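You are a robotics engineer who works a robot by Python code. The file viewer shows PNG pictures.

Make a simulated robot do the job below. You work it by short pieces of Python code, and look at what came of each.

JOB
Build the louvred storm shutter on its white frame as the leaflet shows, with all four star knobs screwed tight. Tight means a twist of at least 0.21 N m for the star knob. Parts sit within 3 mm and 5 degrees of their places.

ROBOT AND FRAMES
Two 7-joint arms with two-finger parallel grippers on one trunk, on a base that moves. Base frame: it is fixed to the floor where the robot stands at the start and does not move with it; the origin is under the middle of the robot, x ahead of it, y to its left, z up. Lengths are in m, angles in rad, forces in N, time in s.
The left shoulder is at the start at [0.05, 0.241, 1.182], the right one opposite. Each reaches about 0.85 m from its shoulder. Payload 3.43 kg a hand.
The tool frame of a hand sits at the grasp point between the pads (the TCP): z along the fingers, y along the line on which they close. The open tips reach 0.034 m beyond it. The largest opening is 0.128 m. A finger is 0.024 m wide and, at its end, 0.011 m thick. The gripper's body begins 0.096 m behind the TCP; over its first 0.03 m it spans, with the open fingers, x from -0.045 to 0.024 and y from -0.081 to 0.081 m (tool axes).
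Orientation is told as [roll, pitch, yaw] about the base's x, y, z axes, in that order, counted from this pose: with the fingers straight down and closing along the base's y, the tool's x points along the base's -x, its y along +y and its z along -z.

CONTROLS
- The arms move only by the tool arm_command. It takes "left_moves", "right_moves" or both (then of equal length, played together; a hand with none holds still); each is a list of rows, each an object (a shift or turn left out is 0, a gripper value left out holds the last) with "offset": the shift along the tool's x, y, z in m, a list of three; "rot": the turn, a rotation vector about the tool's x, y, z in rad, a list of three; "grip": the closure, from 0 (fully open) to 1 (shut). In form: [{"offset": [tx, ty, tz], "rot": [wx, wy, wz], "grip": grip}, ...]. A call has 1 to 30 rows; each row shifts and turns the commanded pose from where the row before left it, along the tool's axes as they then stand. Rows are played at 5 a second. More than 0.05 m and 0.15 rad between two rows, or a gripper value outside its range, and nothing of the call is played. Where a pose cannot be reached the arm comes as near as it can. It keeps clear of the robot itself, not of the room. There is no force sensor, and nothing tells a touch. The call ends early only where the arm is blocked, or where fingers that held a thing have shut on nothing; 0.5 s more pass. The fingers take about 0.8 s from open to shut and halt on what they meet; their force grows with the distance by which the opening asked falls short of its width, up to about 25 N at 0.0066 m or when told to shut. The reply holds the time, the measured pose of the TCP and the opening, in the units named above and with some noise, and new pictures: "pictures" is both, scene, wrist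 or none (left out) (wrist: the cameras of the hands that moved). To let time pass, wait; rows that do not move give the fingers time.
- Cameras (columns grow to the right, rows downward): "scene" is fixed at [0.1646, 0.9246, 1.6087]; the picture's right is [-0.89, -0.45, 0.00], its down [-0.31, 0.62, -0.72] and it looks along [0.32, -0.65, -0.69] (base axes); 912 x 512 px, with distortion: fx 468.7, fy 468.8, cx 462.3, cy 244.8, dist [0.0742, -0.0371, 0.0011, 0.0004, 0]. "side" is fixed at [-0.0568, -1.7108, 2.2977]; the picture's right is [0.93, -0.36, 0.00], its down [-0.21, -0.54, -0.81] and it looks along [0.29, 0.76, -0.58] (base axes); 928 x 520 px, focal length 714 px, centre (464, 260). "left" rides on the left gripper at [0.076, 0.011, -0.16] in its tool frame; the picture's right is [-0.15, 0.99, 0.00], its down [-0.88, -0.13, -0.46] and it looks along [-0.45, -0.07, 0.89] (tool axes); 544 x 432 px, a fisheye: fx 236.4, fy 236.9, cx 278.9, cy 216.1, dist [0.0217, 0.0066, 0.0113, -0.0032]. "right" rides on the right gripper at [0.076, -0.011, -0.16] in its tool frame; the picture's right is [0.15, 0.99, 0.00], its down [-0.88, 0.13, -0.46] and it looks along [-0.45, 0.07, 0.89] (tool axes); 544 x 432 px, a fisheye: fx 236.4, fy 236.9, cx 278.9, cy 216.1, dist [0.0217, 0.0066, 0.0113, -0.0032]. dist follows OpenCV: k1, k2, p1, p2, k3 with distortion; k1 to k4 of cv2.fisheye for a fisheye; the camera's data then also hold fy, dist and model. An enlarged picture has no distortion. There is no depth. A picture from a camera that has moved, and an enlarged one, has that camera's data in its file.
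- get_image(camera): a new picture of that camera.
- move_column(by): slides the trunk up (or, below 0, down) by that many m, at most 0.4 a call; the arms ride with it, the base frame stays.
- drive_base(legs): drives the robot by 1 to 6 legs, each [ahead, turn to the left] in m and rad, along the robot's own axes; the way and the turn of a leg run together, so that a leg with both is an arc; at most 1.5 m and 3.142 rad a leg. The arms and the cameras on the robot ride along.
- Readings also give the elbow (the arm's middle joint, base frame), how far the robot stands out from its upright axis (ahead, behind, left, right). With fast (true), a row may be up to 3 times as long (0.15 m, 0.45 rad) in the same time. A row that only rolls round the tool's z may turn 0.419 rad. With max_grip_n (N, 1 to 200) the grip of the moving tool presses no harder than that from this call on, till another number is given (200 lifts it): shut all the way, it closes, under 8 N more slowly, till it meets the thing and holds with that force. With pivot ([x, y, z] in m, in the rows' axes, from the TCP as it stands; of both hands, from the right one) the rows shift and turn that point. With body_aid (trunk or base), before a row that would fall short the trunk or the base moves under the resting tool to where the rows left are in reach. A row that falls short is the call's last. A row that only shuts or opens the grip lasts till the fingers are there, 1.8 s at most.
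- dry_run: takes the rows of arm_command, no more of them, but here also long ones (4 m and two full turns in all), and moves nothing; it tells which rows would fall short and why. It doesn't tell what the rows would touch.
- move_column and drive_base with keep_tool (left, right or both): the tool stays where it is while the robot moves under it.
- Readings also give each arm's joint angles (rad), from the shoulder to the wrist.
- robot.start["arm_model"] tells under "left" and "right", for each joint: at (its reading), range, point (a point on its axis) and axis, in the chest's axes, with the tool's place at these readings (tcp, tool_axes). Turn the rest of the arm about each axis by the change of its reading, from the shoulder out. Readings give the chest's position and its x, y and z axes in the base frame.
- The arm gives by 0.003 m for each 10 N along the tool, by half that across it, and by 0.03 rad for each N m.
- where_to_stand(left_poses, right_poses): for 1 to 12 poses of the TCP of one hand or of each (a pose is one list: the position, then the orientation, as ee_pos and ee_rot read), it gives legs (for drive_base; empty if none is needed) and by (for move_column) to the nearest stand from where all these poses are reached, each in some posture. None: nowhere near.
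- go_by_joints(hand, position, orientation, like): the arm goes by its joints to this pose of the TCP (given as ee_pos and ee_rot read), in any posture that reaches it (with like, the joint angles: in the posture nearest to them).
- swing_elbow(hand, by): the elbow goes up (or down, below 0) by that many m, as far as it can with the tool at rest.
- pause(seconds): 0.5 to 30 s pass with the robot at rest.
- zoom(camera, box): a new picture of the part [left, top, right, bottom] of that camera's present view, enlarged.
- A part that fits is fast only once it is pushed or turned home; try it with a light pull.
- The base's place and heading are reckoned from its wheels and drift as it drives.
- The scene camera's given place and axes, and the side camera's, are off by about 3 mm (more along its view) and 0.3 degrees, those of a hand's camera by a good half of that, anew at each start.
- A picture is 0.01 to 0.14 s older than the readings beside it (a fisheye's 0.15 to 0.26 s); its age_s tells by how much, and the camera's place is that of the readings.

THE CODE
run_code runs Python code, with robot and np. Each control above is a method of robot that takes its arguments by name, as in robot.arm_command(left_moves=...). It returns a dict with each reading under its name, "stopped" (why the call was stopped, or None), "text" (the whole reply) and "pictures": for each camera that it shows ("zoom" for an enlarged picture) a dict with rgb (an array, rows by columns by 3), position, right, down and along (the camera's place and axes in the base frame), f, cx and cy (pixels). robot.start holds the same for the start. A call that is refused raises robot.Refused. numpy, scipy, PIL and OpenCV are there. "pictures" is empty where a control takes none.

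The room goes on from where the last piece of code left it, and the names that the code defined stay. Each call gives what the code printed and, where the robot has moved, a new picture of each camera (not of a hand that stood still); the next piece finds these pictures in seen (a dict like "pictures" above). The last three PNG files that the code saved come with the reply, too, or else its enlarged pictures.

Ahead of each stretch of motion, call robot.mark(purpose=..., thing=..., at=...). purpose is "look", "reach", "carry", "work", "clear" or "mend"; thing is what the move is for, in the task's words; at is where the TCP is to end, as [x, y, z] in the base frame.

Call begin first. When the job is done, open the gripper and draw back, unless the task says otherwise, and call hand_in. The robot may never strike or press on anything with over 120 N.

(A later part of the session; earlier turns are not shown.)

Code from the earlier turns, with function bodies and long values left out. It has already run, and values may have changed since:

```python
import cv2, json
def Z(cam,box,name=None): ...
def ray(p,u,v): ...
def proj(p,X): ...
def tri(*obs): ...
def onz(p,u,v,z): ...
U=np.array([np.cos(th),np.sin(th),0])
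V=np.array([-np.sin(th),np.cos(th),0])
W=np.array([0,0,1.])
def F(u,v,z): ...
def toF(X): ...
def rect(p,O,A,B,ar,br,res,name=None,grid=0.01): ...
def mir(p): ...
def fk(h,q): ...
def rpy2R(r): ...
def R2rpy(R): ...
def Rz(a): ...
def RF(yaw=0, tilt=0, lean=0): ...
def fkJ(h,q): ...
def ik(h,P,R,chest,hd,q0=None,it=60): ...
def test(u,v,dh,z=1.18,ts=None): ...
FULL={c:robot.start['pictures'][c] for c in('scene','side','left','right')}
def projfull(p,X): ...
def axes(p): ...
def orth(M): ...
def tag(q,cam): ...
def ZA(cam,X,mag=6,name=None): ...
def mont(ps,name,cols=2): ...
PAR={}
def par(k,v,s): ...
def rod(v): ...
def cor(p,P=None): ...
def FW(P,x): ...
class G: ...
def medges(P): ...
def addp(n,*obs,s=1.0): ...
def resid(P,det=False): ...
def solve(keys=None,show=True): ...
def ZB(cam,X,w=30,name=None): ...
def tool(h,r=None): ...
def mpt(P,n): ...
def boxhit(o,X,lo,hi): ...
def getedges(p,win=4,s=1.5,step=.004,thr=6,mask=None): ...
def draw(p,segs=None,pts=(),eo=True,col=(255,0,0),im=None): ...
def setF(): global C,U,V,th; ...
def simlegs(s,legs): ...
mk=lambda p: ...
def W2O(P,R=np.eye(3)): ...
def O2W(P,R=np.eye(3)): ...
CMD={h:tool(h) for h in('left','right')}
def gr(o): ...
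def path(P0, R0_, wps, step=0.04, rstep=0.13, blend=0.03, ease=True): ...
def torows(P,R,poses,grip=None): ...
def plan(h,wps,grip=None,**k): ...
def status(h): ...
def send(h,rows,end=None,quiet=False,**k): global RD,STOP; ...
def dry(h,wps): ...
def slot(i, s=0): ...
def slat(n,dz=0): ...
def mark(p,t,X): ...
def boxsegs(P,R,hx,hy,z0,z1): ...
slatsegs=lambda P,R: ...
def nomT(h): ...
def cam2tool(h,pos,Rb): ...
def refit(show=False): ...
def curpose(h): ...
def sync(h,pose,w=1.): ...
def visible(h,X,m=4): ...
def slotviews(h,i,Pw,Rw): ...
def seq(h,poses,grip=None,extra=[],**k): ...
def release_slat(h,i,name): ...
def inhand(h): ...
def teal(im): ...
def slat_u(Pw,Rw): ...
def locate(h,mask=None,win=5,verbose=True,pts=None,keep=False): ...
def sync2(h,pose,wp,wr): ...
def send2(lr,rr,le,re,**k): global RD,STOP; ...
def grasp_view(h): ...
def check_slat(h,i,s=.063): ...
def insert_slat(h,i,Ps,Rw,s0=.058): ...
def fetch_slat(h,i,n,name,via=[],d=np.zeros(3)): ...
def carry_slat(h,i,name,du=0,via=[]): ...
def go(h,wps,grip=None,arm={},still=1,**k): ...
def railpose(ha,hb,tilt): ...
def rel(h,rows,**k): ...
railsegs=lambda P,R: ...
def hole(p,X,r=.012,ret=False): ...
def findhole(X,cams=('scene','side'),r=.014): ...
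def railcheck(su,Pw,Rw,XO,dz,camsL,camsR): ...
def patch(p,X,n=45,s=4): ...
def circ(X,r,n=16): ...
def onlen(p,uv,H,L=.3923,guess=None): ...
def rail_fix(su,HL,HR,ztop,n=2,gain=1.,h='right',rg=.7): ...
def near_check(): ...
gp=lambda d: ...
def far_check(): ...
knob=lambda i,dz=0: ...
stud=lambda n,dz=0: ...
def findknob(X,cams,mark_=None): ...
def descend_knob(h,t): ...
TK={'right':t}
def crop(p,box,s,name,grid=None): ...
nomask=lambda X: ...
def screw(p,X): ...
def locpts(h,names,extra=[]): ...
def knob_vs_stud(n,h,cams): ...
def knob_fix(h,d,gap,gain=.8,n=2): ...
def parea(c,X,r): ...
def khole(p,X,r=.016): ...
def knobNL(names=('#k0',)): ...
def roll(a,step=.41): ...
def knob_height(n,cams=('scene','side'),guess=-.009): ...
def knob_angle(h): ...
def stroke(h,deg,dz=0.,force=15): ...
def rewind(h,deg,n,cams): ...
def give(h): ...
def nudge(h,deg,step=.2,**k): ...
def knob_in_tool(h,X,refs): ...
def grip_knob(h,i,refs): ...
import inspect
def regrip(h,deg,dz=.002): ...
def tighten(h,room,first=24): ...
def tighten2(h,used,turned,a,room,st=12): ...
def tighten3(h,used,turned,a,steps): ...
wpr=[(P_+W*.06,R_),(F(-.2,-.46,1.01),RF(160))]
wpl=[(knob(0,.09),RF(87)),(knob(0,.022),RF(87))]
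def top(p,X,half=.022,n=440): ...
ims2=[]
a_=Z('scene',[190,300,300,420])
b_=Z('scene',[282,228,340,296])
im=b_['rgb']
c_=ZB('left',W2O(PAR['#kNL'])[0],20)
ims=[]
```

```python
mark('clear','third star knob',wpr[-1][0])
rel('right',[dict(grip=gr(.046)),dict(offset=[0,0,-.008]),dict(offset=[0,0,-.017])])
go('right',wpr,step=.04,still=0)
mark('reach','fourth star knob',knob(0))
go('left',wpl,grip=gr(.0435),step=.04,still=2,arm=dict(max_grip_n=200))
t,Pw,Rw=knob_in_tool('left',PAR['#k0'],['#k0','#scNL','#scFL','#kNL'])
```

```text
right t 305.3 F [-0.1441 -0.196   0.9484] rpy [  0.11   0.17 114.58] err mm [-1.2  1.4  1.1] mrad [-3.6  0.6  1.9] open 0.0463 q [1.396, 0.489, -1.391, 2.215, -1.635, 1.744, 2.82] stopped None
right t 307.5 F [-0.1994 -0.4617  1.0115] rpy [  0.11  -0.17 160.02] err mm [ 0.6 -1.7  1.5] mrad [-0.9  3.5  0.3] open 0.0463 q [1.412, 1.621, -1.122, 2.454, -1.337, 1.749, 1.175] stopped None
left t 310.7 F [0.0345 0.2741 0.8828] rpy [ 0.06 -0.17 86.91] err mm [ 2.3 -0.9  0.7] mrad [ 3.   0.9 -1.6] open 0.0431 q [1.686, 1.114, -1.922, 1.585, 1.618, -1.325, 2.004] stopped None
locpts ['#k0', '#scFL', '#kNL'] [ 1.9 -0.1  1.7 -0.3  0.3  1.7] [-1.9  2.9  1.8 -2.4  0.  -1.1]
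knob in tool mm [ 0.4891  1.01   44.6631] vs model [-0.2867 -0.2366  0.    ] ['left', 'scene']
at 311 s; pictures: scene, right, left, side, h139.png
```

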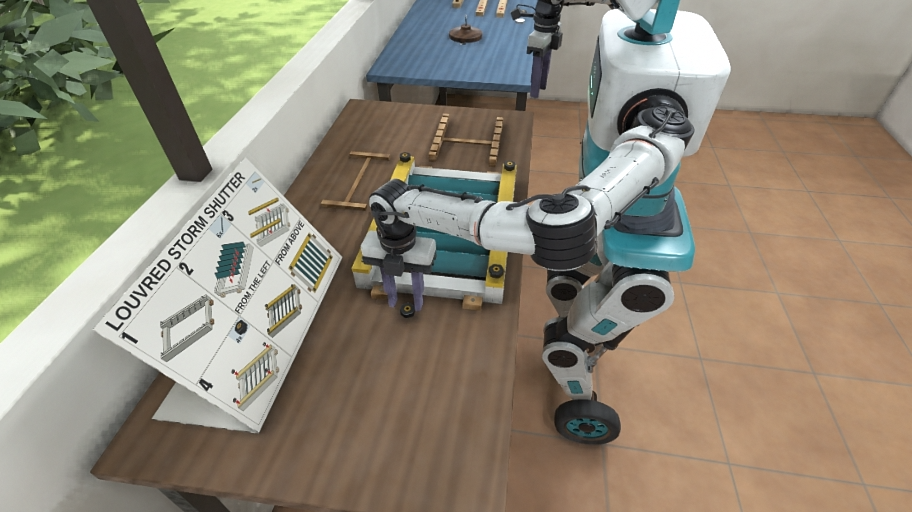

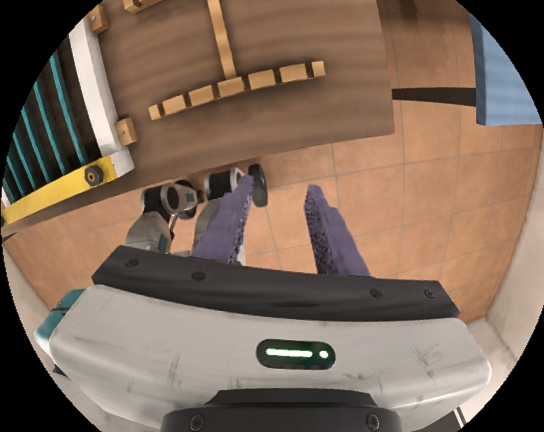

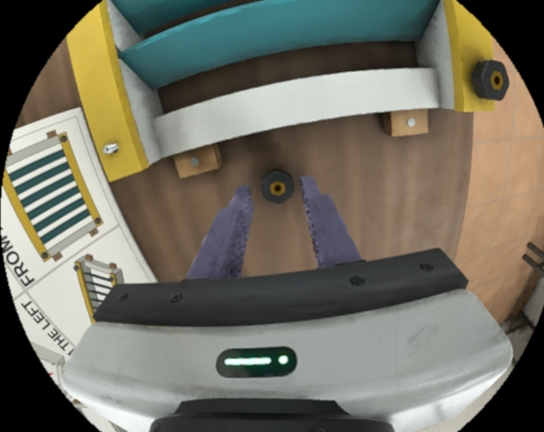

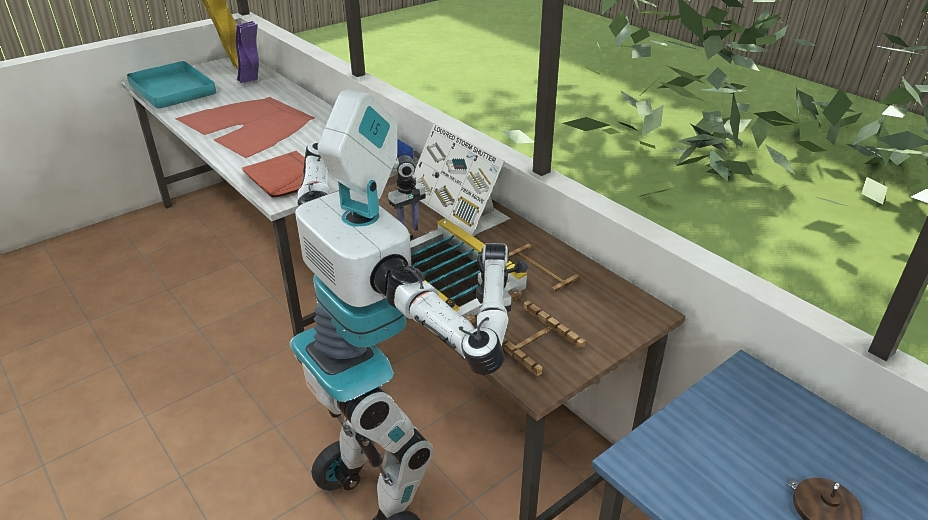

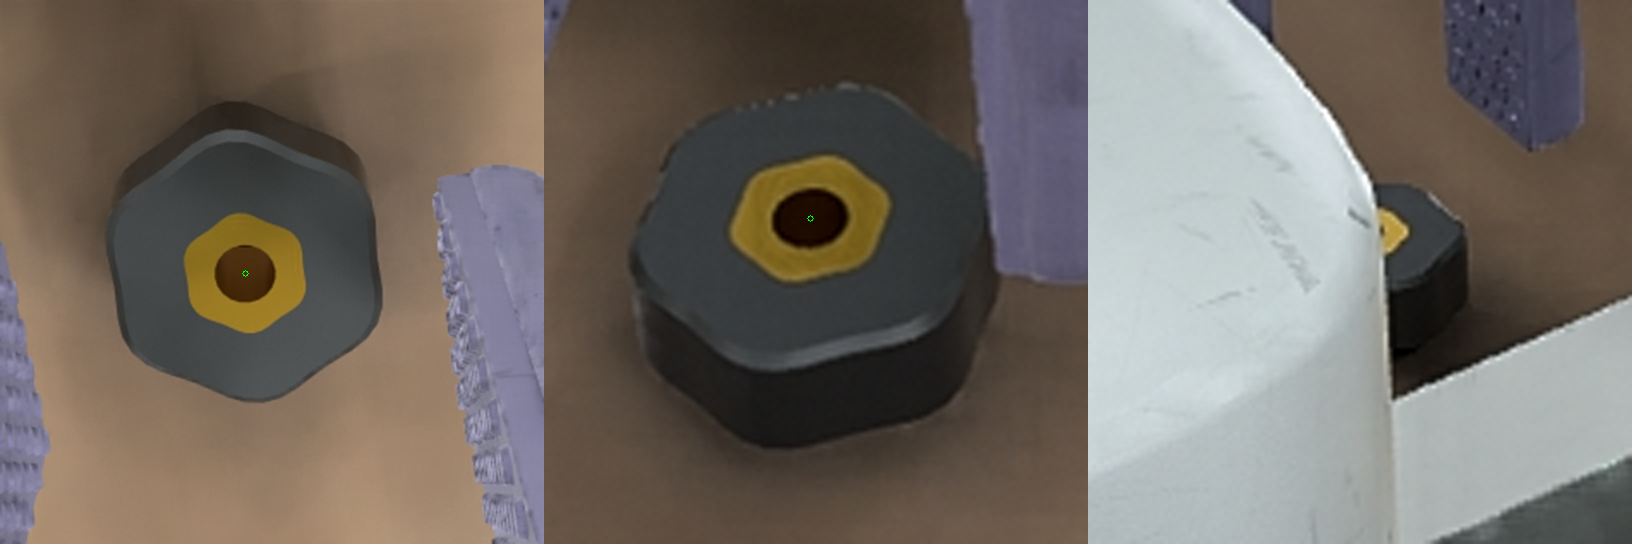

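```python
t=t.copy();t[2]+=.0008;descend_knob('left',t)
t,Pw,Rw=knob_in_tool('left',PAR['#k0'],['#k0','#scNL','#scFL','#kNL'])
if abs(t[0])<.003 and abs(t[1])<.003 and .018<t[2]<.0245:
    rel('left',([dict(offset=[t[0]*.6,t[1]*.5,0])] if abs(t[0])>.0007 else [])+[dict(grip=1.)])
    t,Pw,Rw=knob_in_tool('left',PAR['#k0'],['#scNL','#scFL','#kNL']);TK['left']=t;sync2('left',(Pw,Rw),.8,.5)
    knob_angle('left')
```

```text
left t 311.8 F [0.0322 0.2733 0.8572] rpy [ 0.06 -0.17 86.91] err mm [ 0.9 -1.4 -0.9] mrad [ 3.   0.9 -1.6] open 0.0431 q [1.653, 1.101, -1.963, 1.578, 1.607, -1.253, 2.009] stopped None
locpts ['#k0', '#scFL'] [ 1.7  0.3  0.6 -0.2 -0.1  2.7] [-1.   3.1  1.  -2.9]
knob in tool mm [ 0.1185 -1.3294 19.6404] vs model [-0.162  -0.2853  0.    ] ['left', 'scene']
left t 312.6 F [0.0322 0.2733 0.8572] rpy [ 0.06 -0.17 86.91] err mm [ 0.9 -1.4 -0.9] mrad [ 3.   0.9 -1.6] open 0.0299 q [1.653, 1.101, -1.963, 1.578, 1.607, -1.255, 2.009] stopped None
locpts ['#scFL'] [ 2.6 -0.6  1.   0.   0.1  0.1] [ 0.1 -0. ]
knob in tool mm [-0.342  -0.0043 18.905 ] vs model [-2.4684 -0.2731  0.    ] ['left', 'scene']
knob angle in fingers 1.6 deg r 15.60 amp 0.71 centre [-1.43 -0.19 21.5 ]
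at 313 s; pictures: scene, left, side, h140.png, h141.png
```

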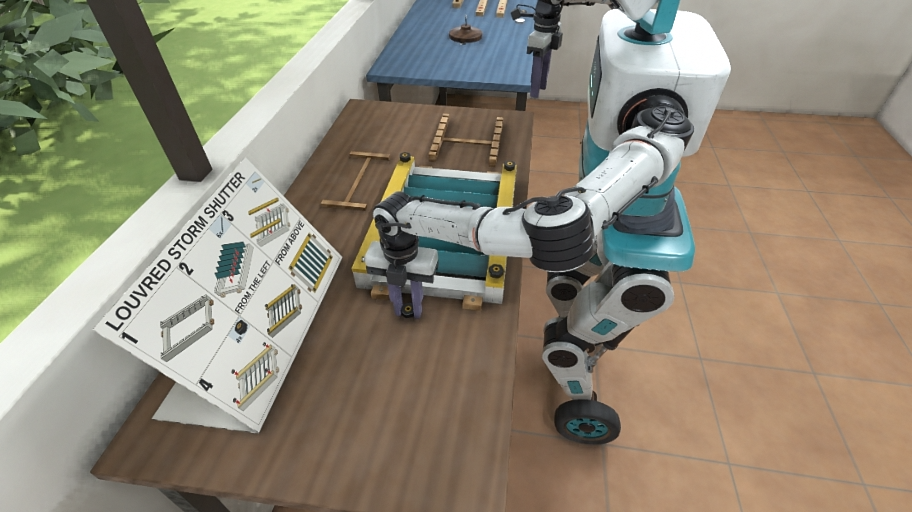

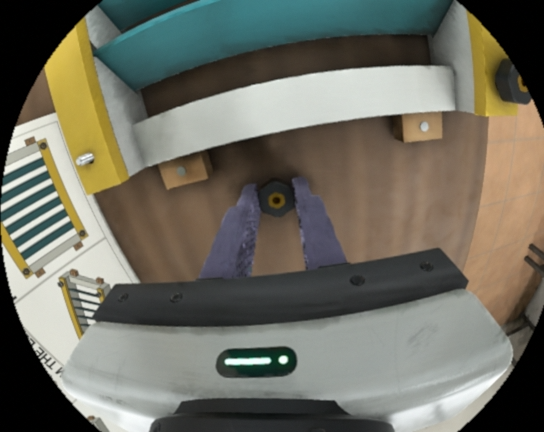

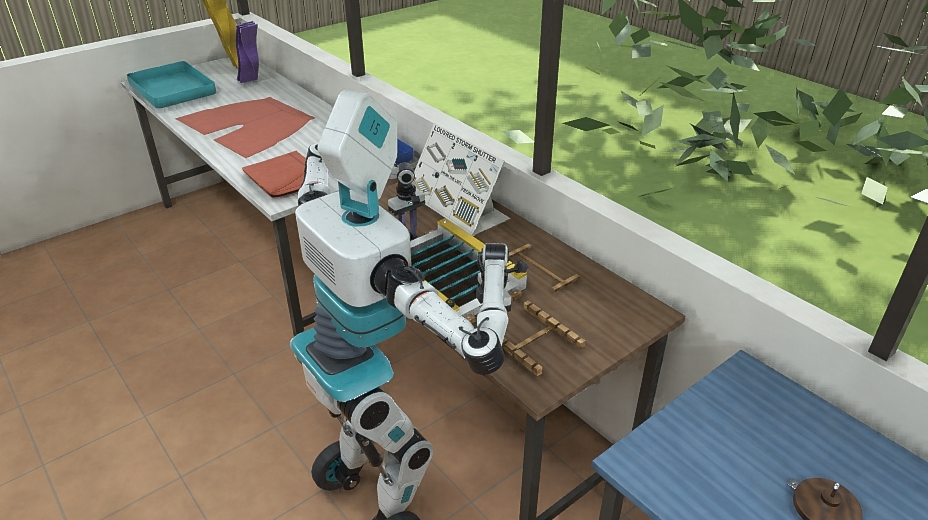

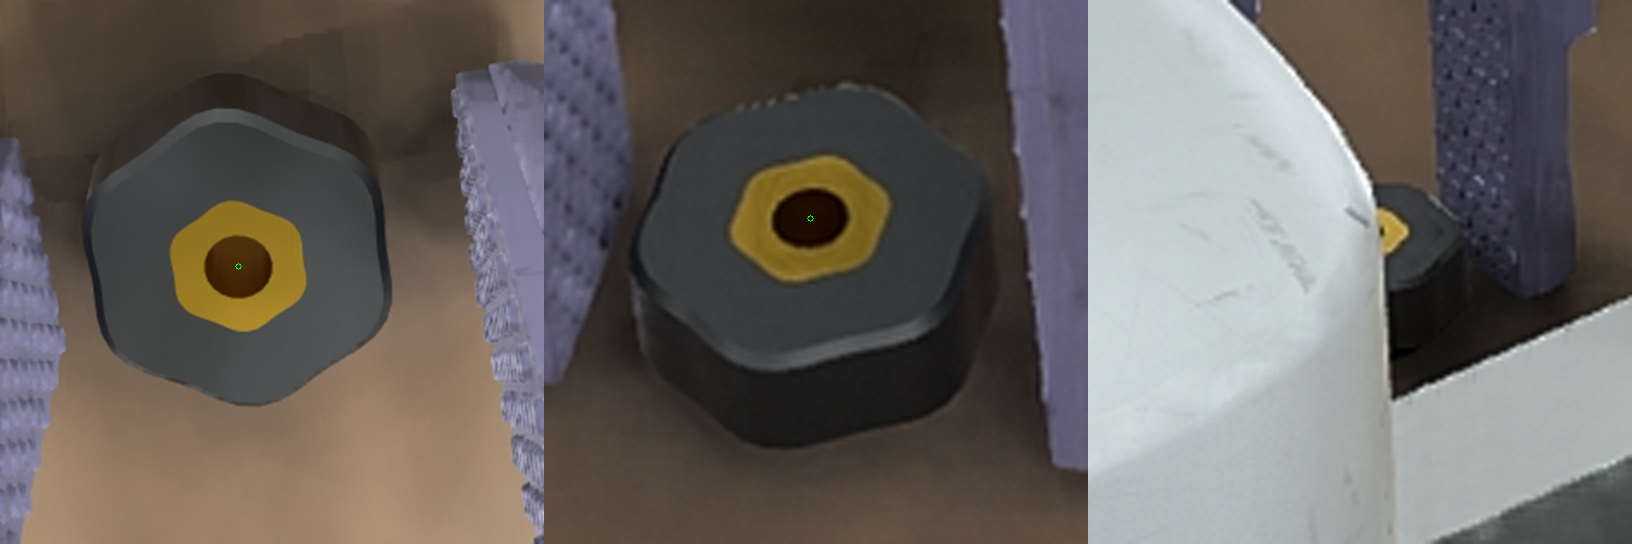

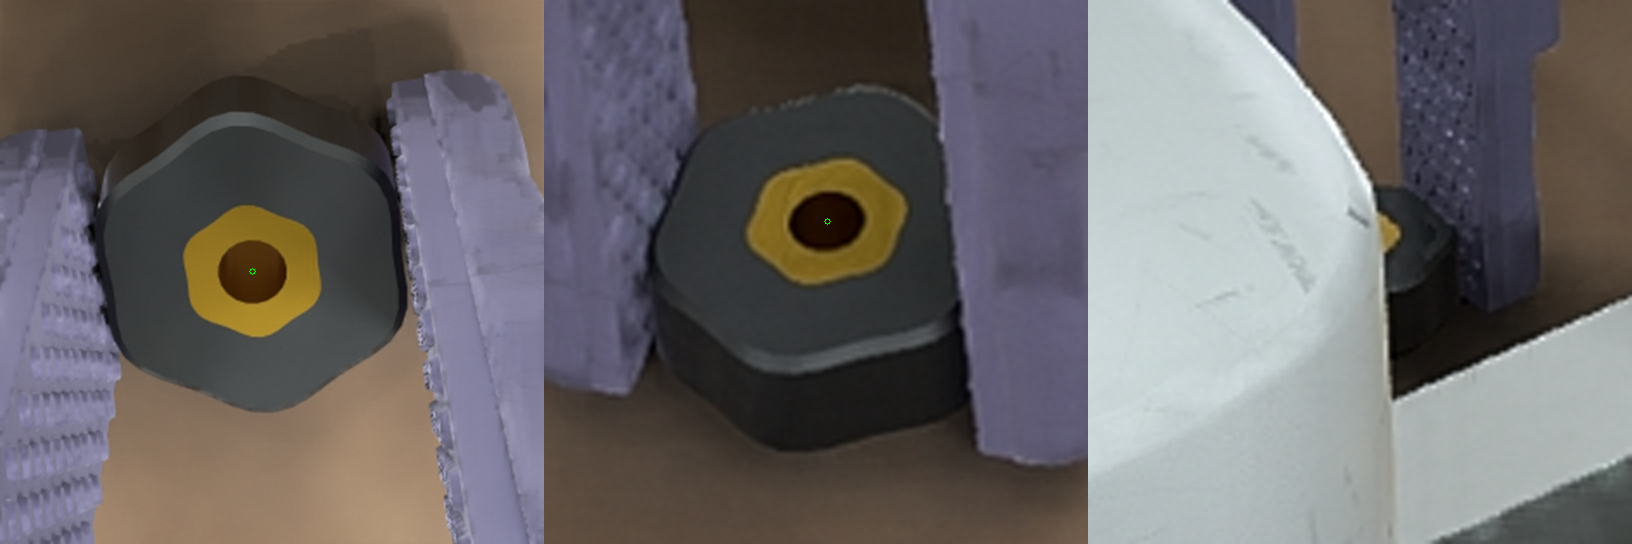

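```python
TK['left']=np.array([-.0004,0,.0192])
mark('carry','fourth star knob',stud('FL',-.002))
P_,R_=O2W(*CMD['left'])
go('left',[(P_+W*.04,R_),(P_+W*.1,RF(100)),(stud('FL',.028),RF(129)),(stud('FL',.003),RF(129))],step=.035,still=2)
locpts('left',['#kNL','#kFR','#kNR','#scNL','#scFL'])
d=knob_vs_stud('FL','left',('scene','side','left'))
```

```text
left t 314.9 F [0.1433 0.1946 0.9355] rpy [  0.     0.06 128.9 ] err mm [-0.3 -1.5 -2.6] mrad [-0.8 -0.6 -1.7] open 0.0302 q [1.719, 0.674, -1.894, 1.1, 1.782, -1.421, 2.67] stopped None
locpts ['#scFL'] [ 1.2 -1.2 -0.1  0.1  0.1 -0. ] [ 0.1 -0.1]
seen by ['scene', 'left'] top [0.1425 0.1948 0.9168] [0.24 0.24] bottom - stud top mm [-1.12 -1.39  3.27] in tool [-0.54 -0.24 19.39]
at 315 s; pictures: scene, left, side, h142.png
```

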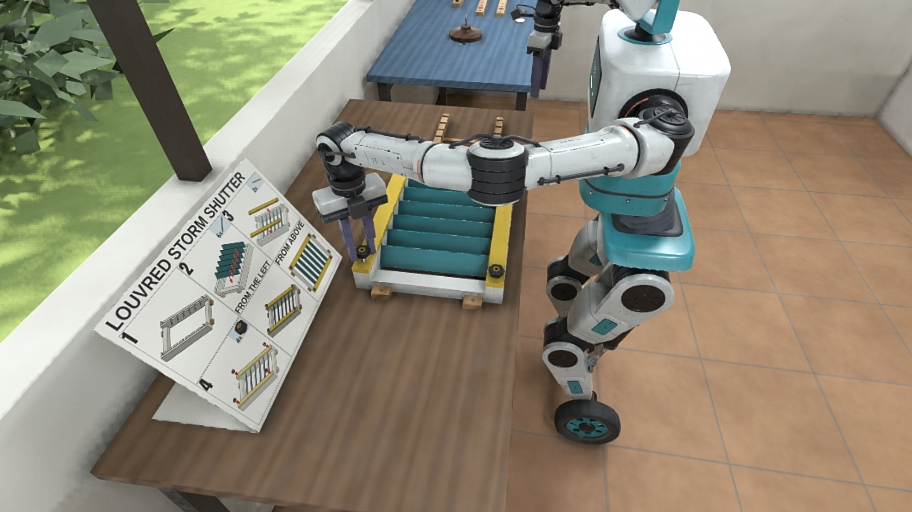

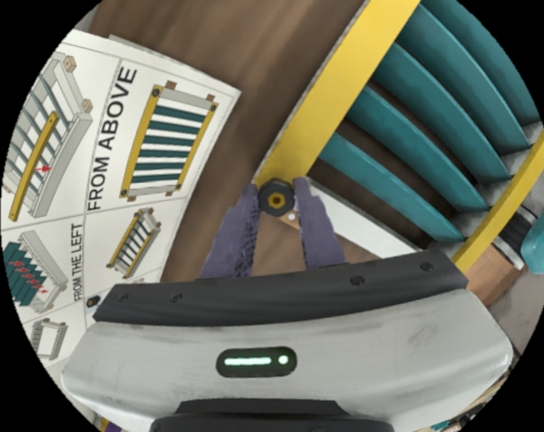

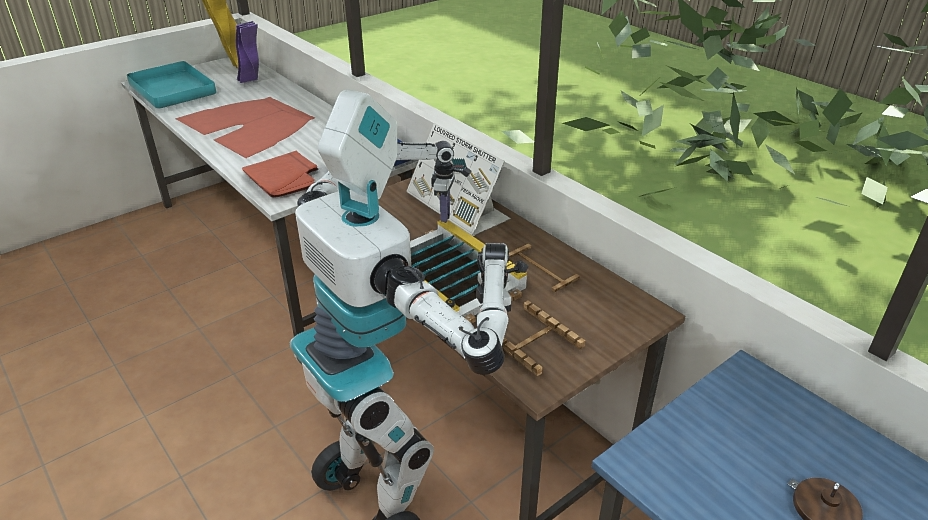

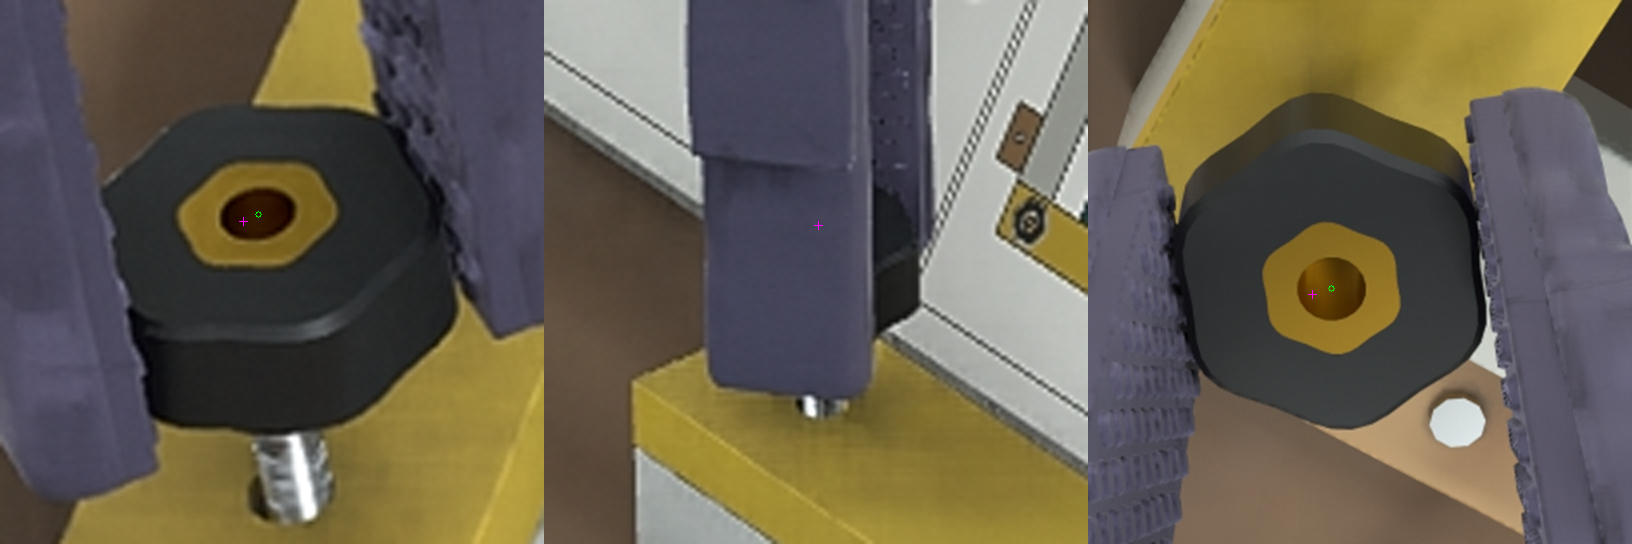

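```python
knob_fix('left',d,.002,.75)
locpts('left',['#kNL','#kFR','#kNR','#scNL','#scFL'])
d=knob_vs_stud('FL','left',('scene','side','left'))
```

```text
left t 315.6 F [0.1458 0.1961 0.9364] rpy [  0.     0.06 128.9 ] err mm [ 1.3 -1.1 -0.4] mrad [-0.8 -0.6 -1.7] open 0.0302 q [1.717, 0.67, -1.892, 1.086, 1.782, -1.422, 2.66] stopped None
locpts ['#scFL'] [ 2.3 -1.5 -0.1  0.1  0.2 -0. ] [ 0.1 -0.1]
seen by ['scene', 'left'] top [0.1443 0.1964 0.9171] [0.22 0.22] bottom - stud top mm [0.71 0.26 3.55] in tool [-0.46 -0.24 19.01]
at 316 s; pictures: scene, side, h143.png
```

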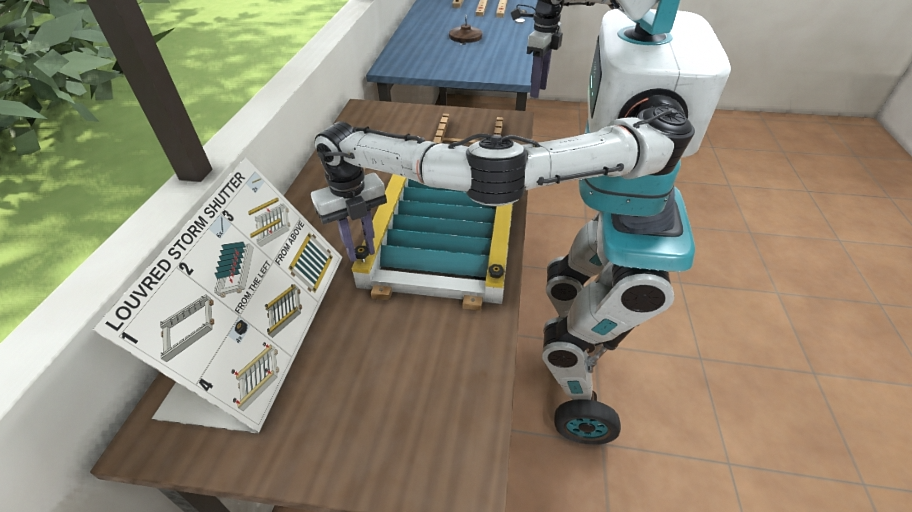

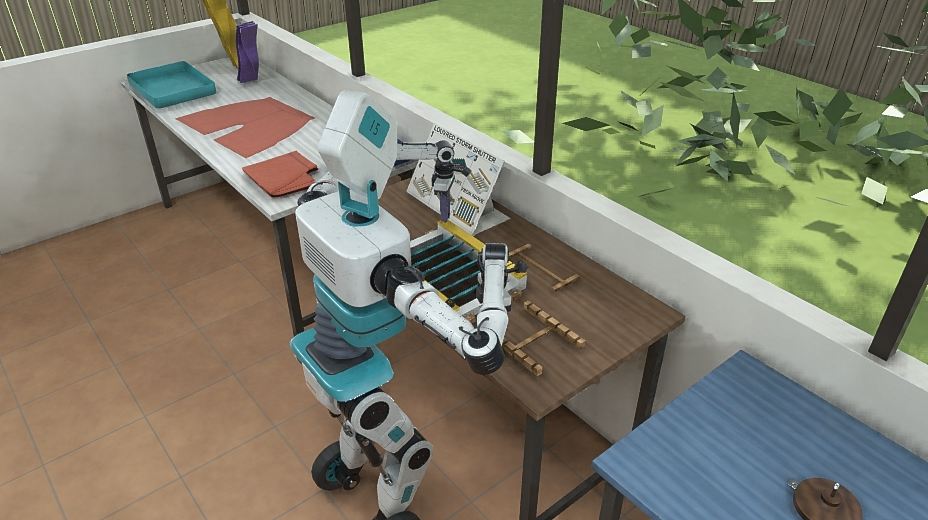

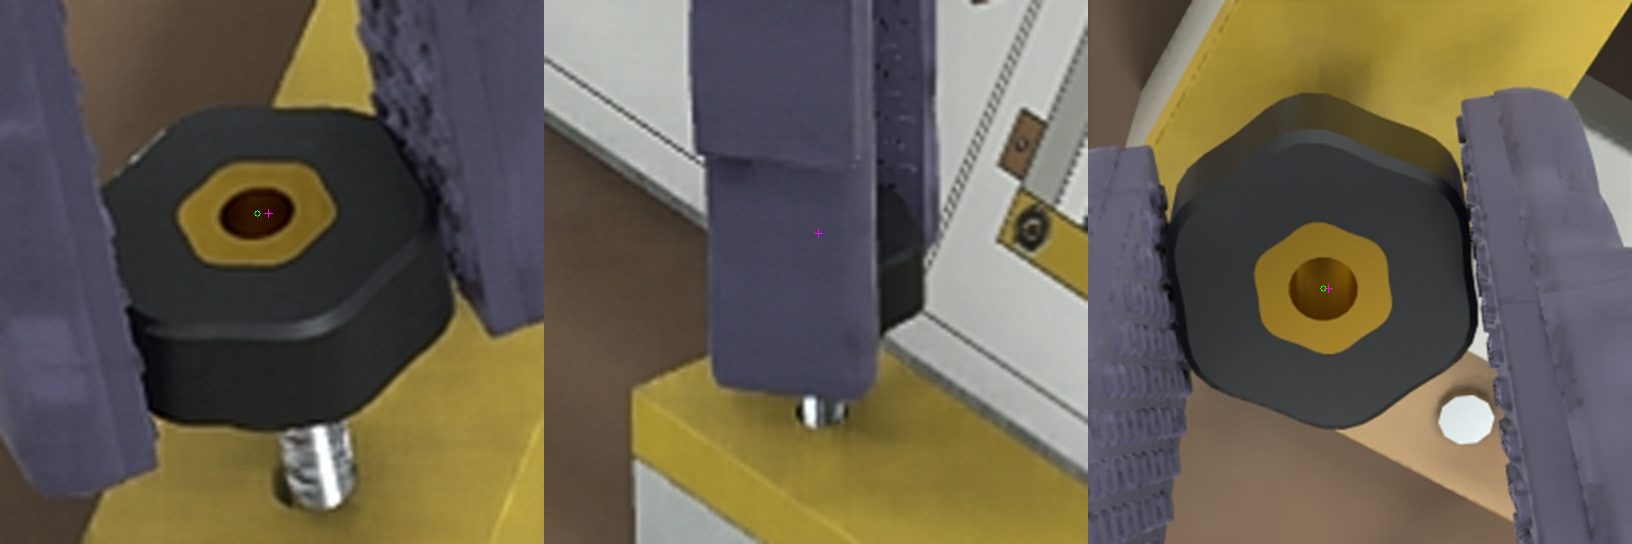

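```python
P,R=O2W(*CMD['left'])
P1=P-U*.0004-V*.0001-W*.002
seq('left',[(P1,R),(P1-W*.0025,R),(P1-W*.0048,R)],extra=[dict(),dict()])
locpts('left',['#scFL'])
d=knob_vs_stud('FL','left',('scene','side','left'))
```

```text
left t 316.7 F [0.1446 0.1957 0.9296] rpy [  0.11   0.06 128.9 ] err mm [ 0.5 -1.4 -0.4] mrad [-2.   0.9 -1.7] open 0.0302 q [1.705, 0.672, -1.892, 1.089, 1.778, -1.41, 2.662] stopped None
locpts ['#scFL'] [ 0.9  0.3 -0.1 -0.   0.1  0. ] [0.1 0. ]
seen by ['scene', 'left'] top [0.1436 0.1965 0.9101] [0.07 0.07] bottom - stud top mm [ 0.02  0.27 -3.43] in tool [-0.98 -0.17 20.08]
at 317 s; pictures: scene, left, side, h144.png
```

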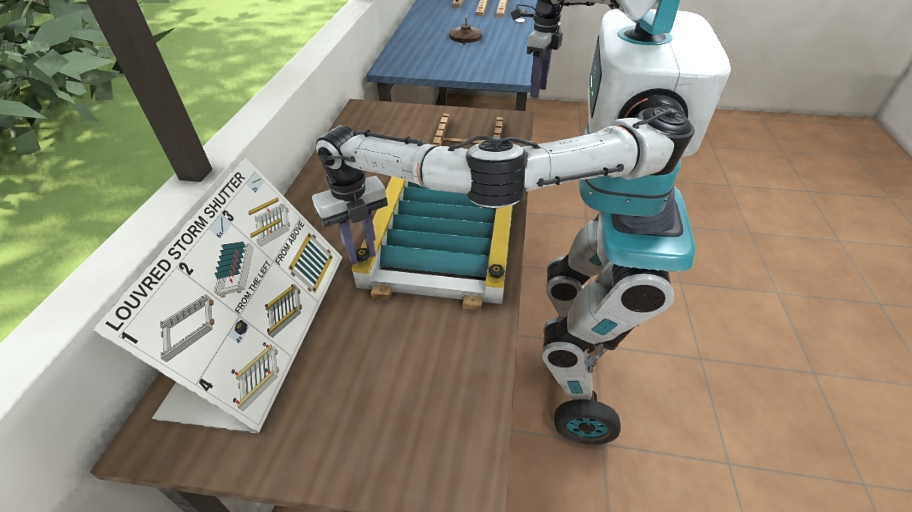

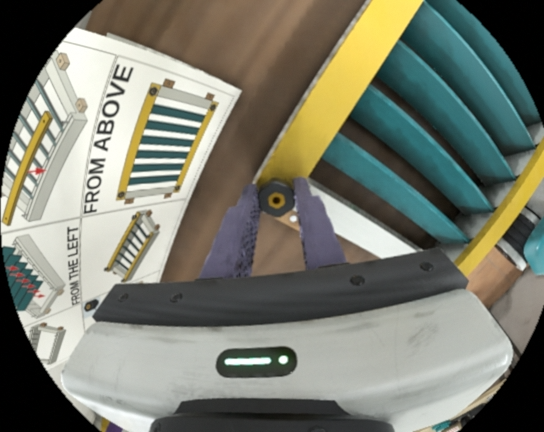

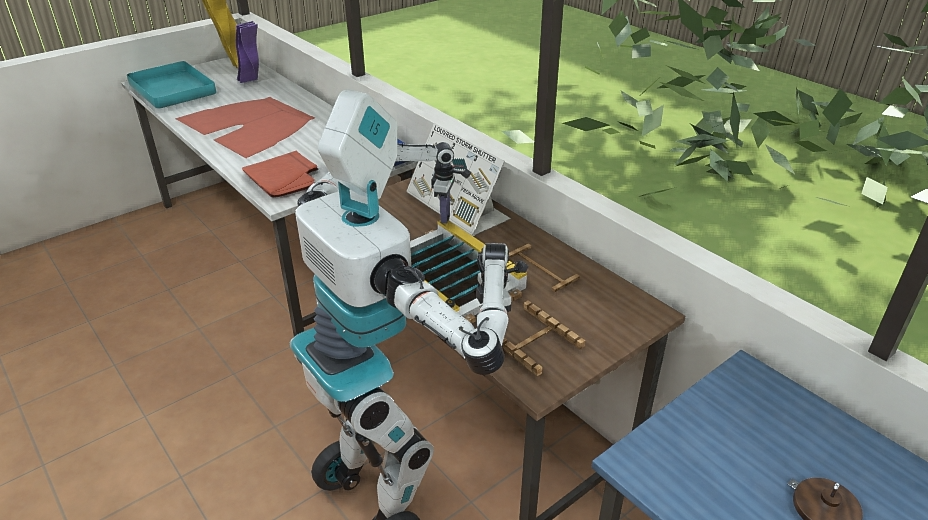

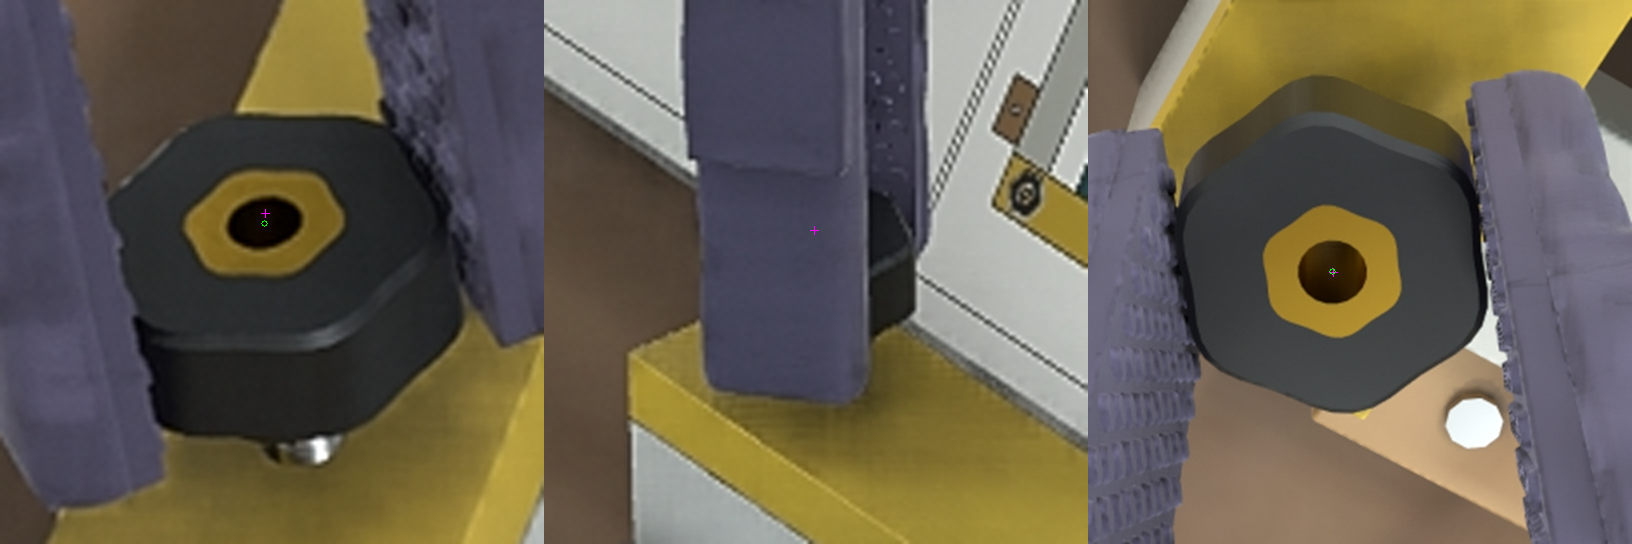

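```python
P,R=O2W(*CMD['left']);print(toF(P))
mark('work','fourth star knob',stud('FL',-.011))
P1=P-V*.0002-U*.0002
seq('left',[(P1-W*.0031,R),(P1-W*.0062,R)],extra=[dict()])
inhand('left');o=knob_height('FL',('scene',),-.0075)
if o.get('scene',9)<4.6:
    rel('left',roll(np.radians(308),.38))
    a,t=knob_angle('left');print(give('left'))
    knob_height('FL',('scene','side','left'),-.008)
```

```text
[0.144  0.1971 0.93  ]
left t 317.8 F [0.1445 0.196  0.925 ] rpy [  0.11   0.17 128.79] err mm [ 0.6 -0.9  1.2] mrad [-3.6 -0.3 -3.7] open 0.0302 q [1.695, 0.672, -1.89, 1.087, 1.775, -1.401, 2.66] stopped None
gap to rail mm {'scene': np.float64(3.91)}
left t 321.2 F [0.1454 0.1967 0.9257] rpy [   0.06   -0.06 -179.35] err mm [ 1.6 -0.2  1.9] mrad [-1.   1.  -6.1] open 0.0302 q [1.609, 0.682, -1.724, 1.079, 1.66, -1.473, -2.707] stopped None
knob angle in fingers -9.4 deg r 263.43 amp 29.17 centre [-1.48 -0.27 21.5 ]
-5.187040937012812
gap to rail mm {}
at 321 s; pictures: scene, left, side, h145.png, h146.png
```

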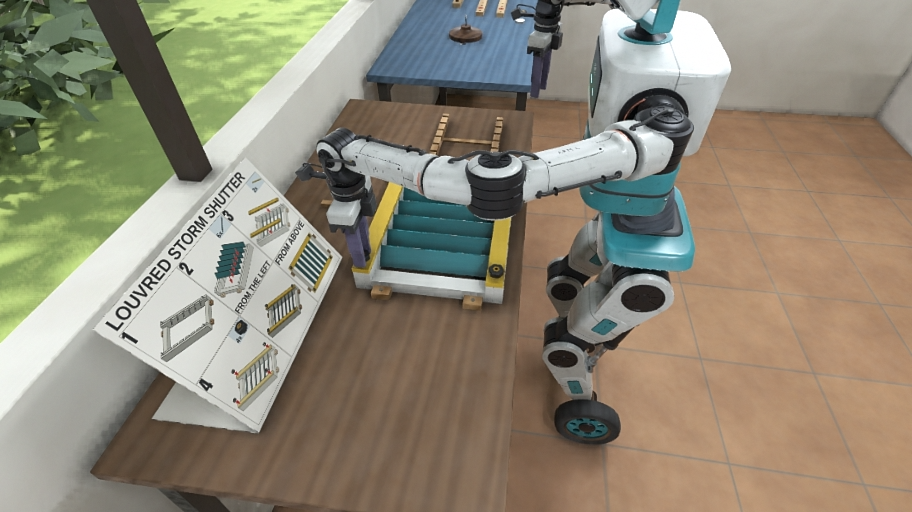

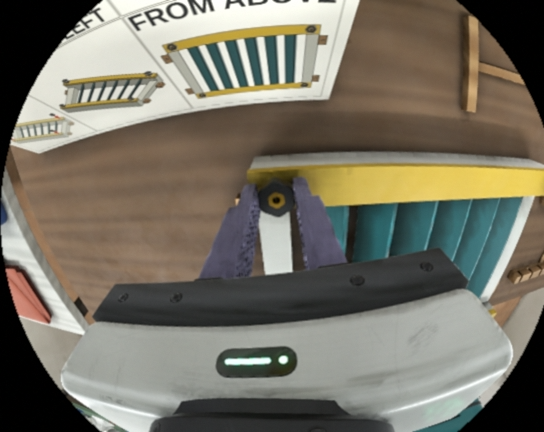

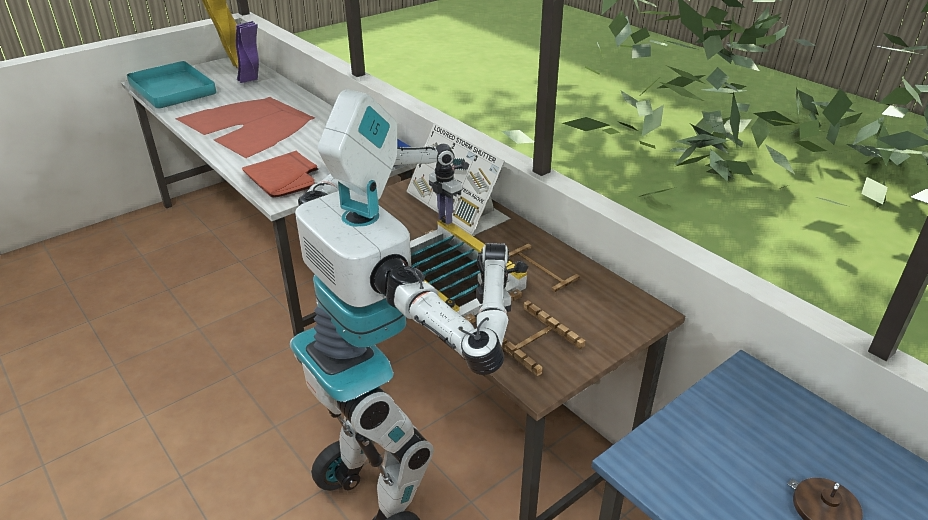

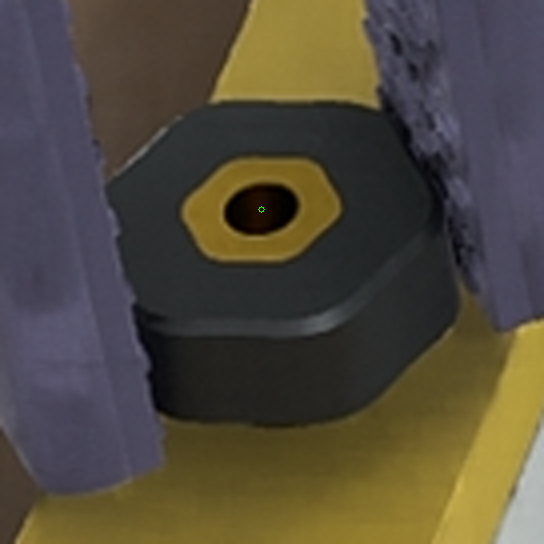

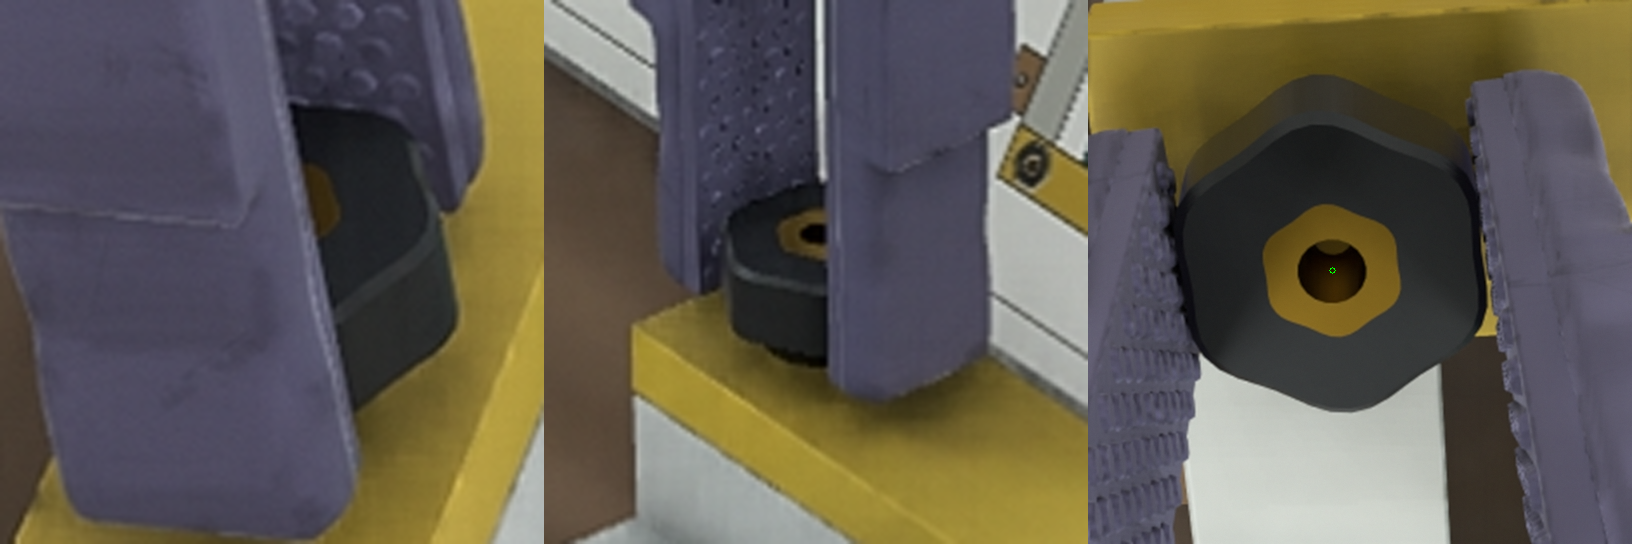

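```python
src=inspect.getsource(knob_angle).replace("((im[...,0]-im[...,2])>22)","(((im[...,0]-im[...,2])>22)|(im[...,0]>115))")
exec(src,globals())
a,t=knob_angle('left')
if abs(a)<10:
    o=rewind('left',300-a,'FL',('scene','left'))
    if o.get('scene',9)<3.4:
        for i in range(3):
            if i: o=rewind('left',300-a,'FL',('scene','left'))
            a,t=stroke('left',300-a);print('give',give('left'))
            if a is None or abs(a)>12: break
        knob_height('FL',('scene','side','left'),-.010)
```

```text
knob angle in fingers 1.7 deg r 15.55 amp 0.66 centre [-1.48 -0.27 21.5 ]
left t 325.0 F [0.1453 0.1957 0.9253] rpy [  0.11  -0.23 119.51] err mm [ 1.5 -1.2  1.5] mrad [2.5 3.7 3.5] open 0.0415 q [1.691, 0.667, -1.883, 1.079, 1.768, -1.412, 2.496] stopped None
gap to rail mm {'scene': np.float64(3.11)}
left t 329.4 F [0.144  0.1957 0.924 ] rpy [   0.17    0.   -179.29] err mm [ 0.2 -1.1  0.2] mrad [-3.  -0.1 -5.1] open 0.028 q [1.609, 0.684, -1.717, 1.082, 1.658, -1.477, -2.71] stopped None
knob angle in fingers -6.6 deg r 15.57 amp 0.68 centre [-1.84 -0.27 21.5 ]
give -4.871225398418415
left t 333.2 F [0.1446 0.1962 0.923 ] rpy [  0.11   0.17 127.64] err mm [ 0.8 -0.7 -0.8] mrad [-3.6 -0.3 -0.1] open 0.0422 q [1.682, 0.67, -1.876, 1.079, 1.763, -1.405, 2.637] stopped None
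gap to rail mm {'scene': np.float64(2.28)}
left t 337.5 F [0.1448 0.1956 0.9224] rpy [  -0.06   -0.11 -179.23] err mm [ 1.  -1.3 -1.4] mrad [ 1.   2.  -4.1] open 0.0289 q [1.607, 0.682, -1.726, 1.086, 1.658, -1.47, -2.702] stopped None
knob angle in fingers 1.8 deg r 15.54 amp 0.66 centre [-1.22 -0.32 21.5 ]
give -2.941770801291768
left t 341.2 F [0.1451 0.1964 0.9231] rpy [  0.06  -0.06 119.16] err mm [ 1.3 -0.4 -0.7] mrad [ 0.4  1.4 -0.4] open 0.0417 q [1.691, 0.665, -1.888, 1.077, 1.772, -1.405, 2.491] stopped None
gap to rail mm {'scene': np.float64(1.41)}
left t 345.5 F [0.1436 0.196  0.9224] rpy [  -0.06    0.   -179.23] err mm [-0.2 -0.9 -1.4] mrad [ 1.   0.  -4.1] open 0.0303 q [1.588, 0.689, -1.691, 1.093, 1.632, -1.48, -2.698] stopped None
knob angle in fingers 0.1 deg r 15.46 amp 0.66 centre [-0.25 -0.23 21.5 ]
give -3.6520343723916393
gap to rail mm {}
at 345 s; pictures: scene, side, h149.png, h151.png, h152.png
```

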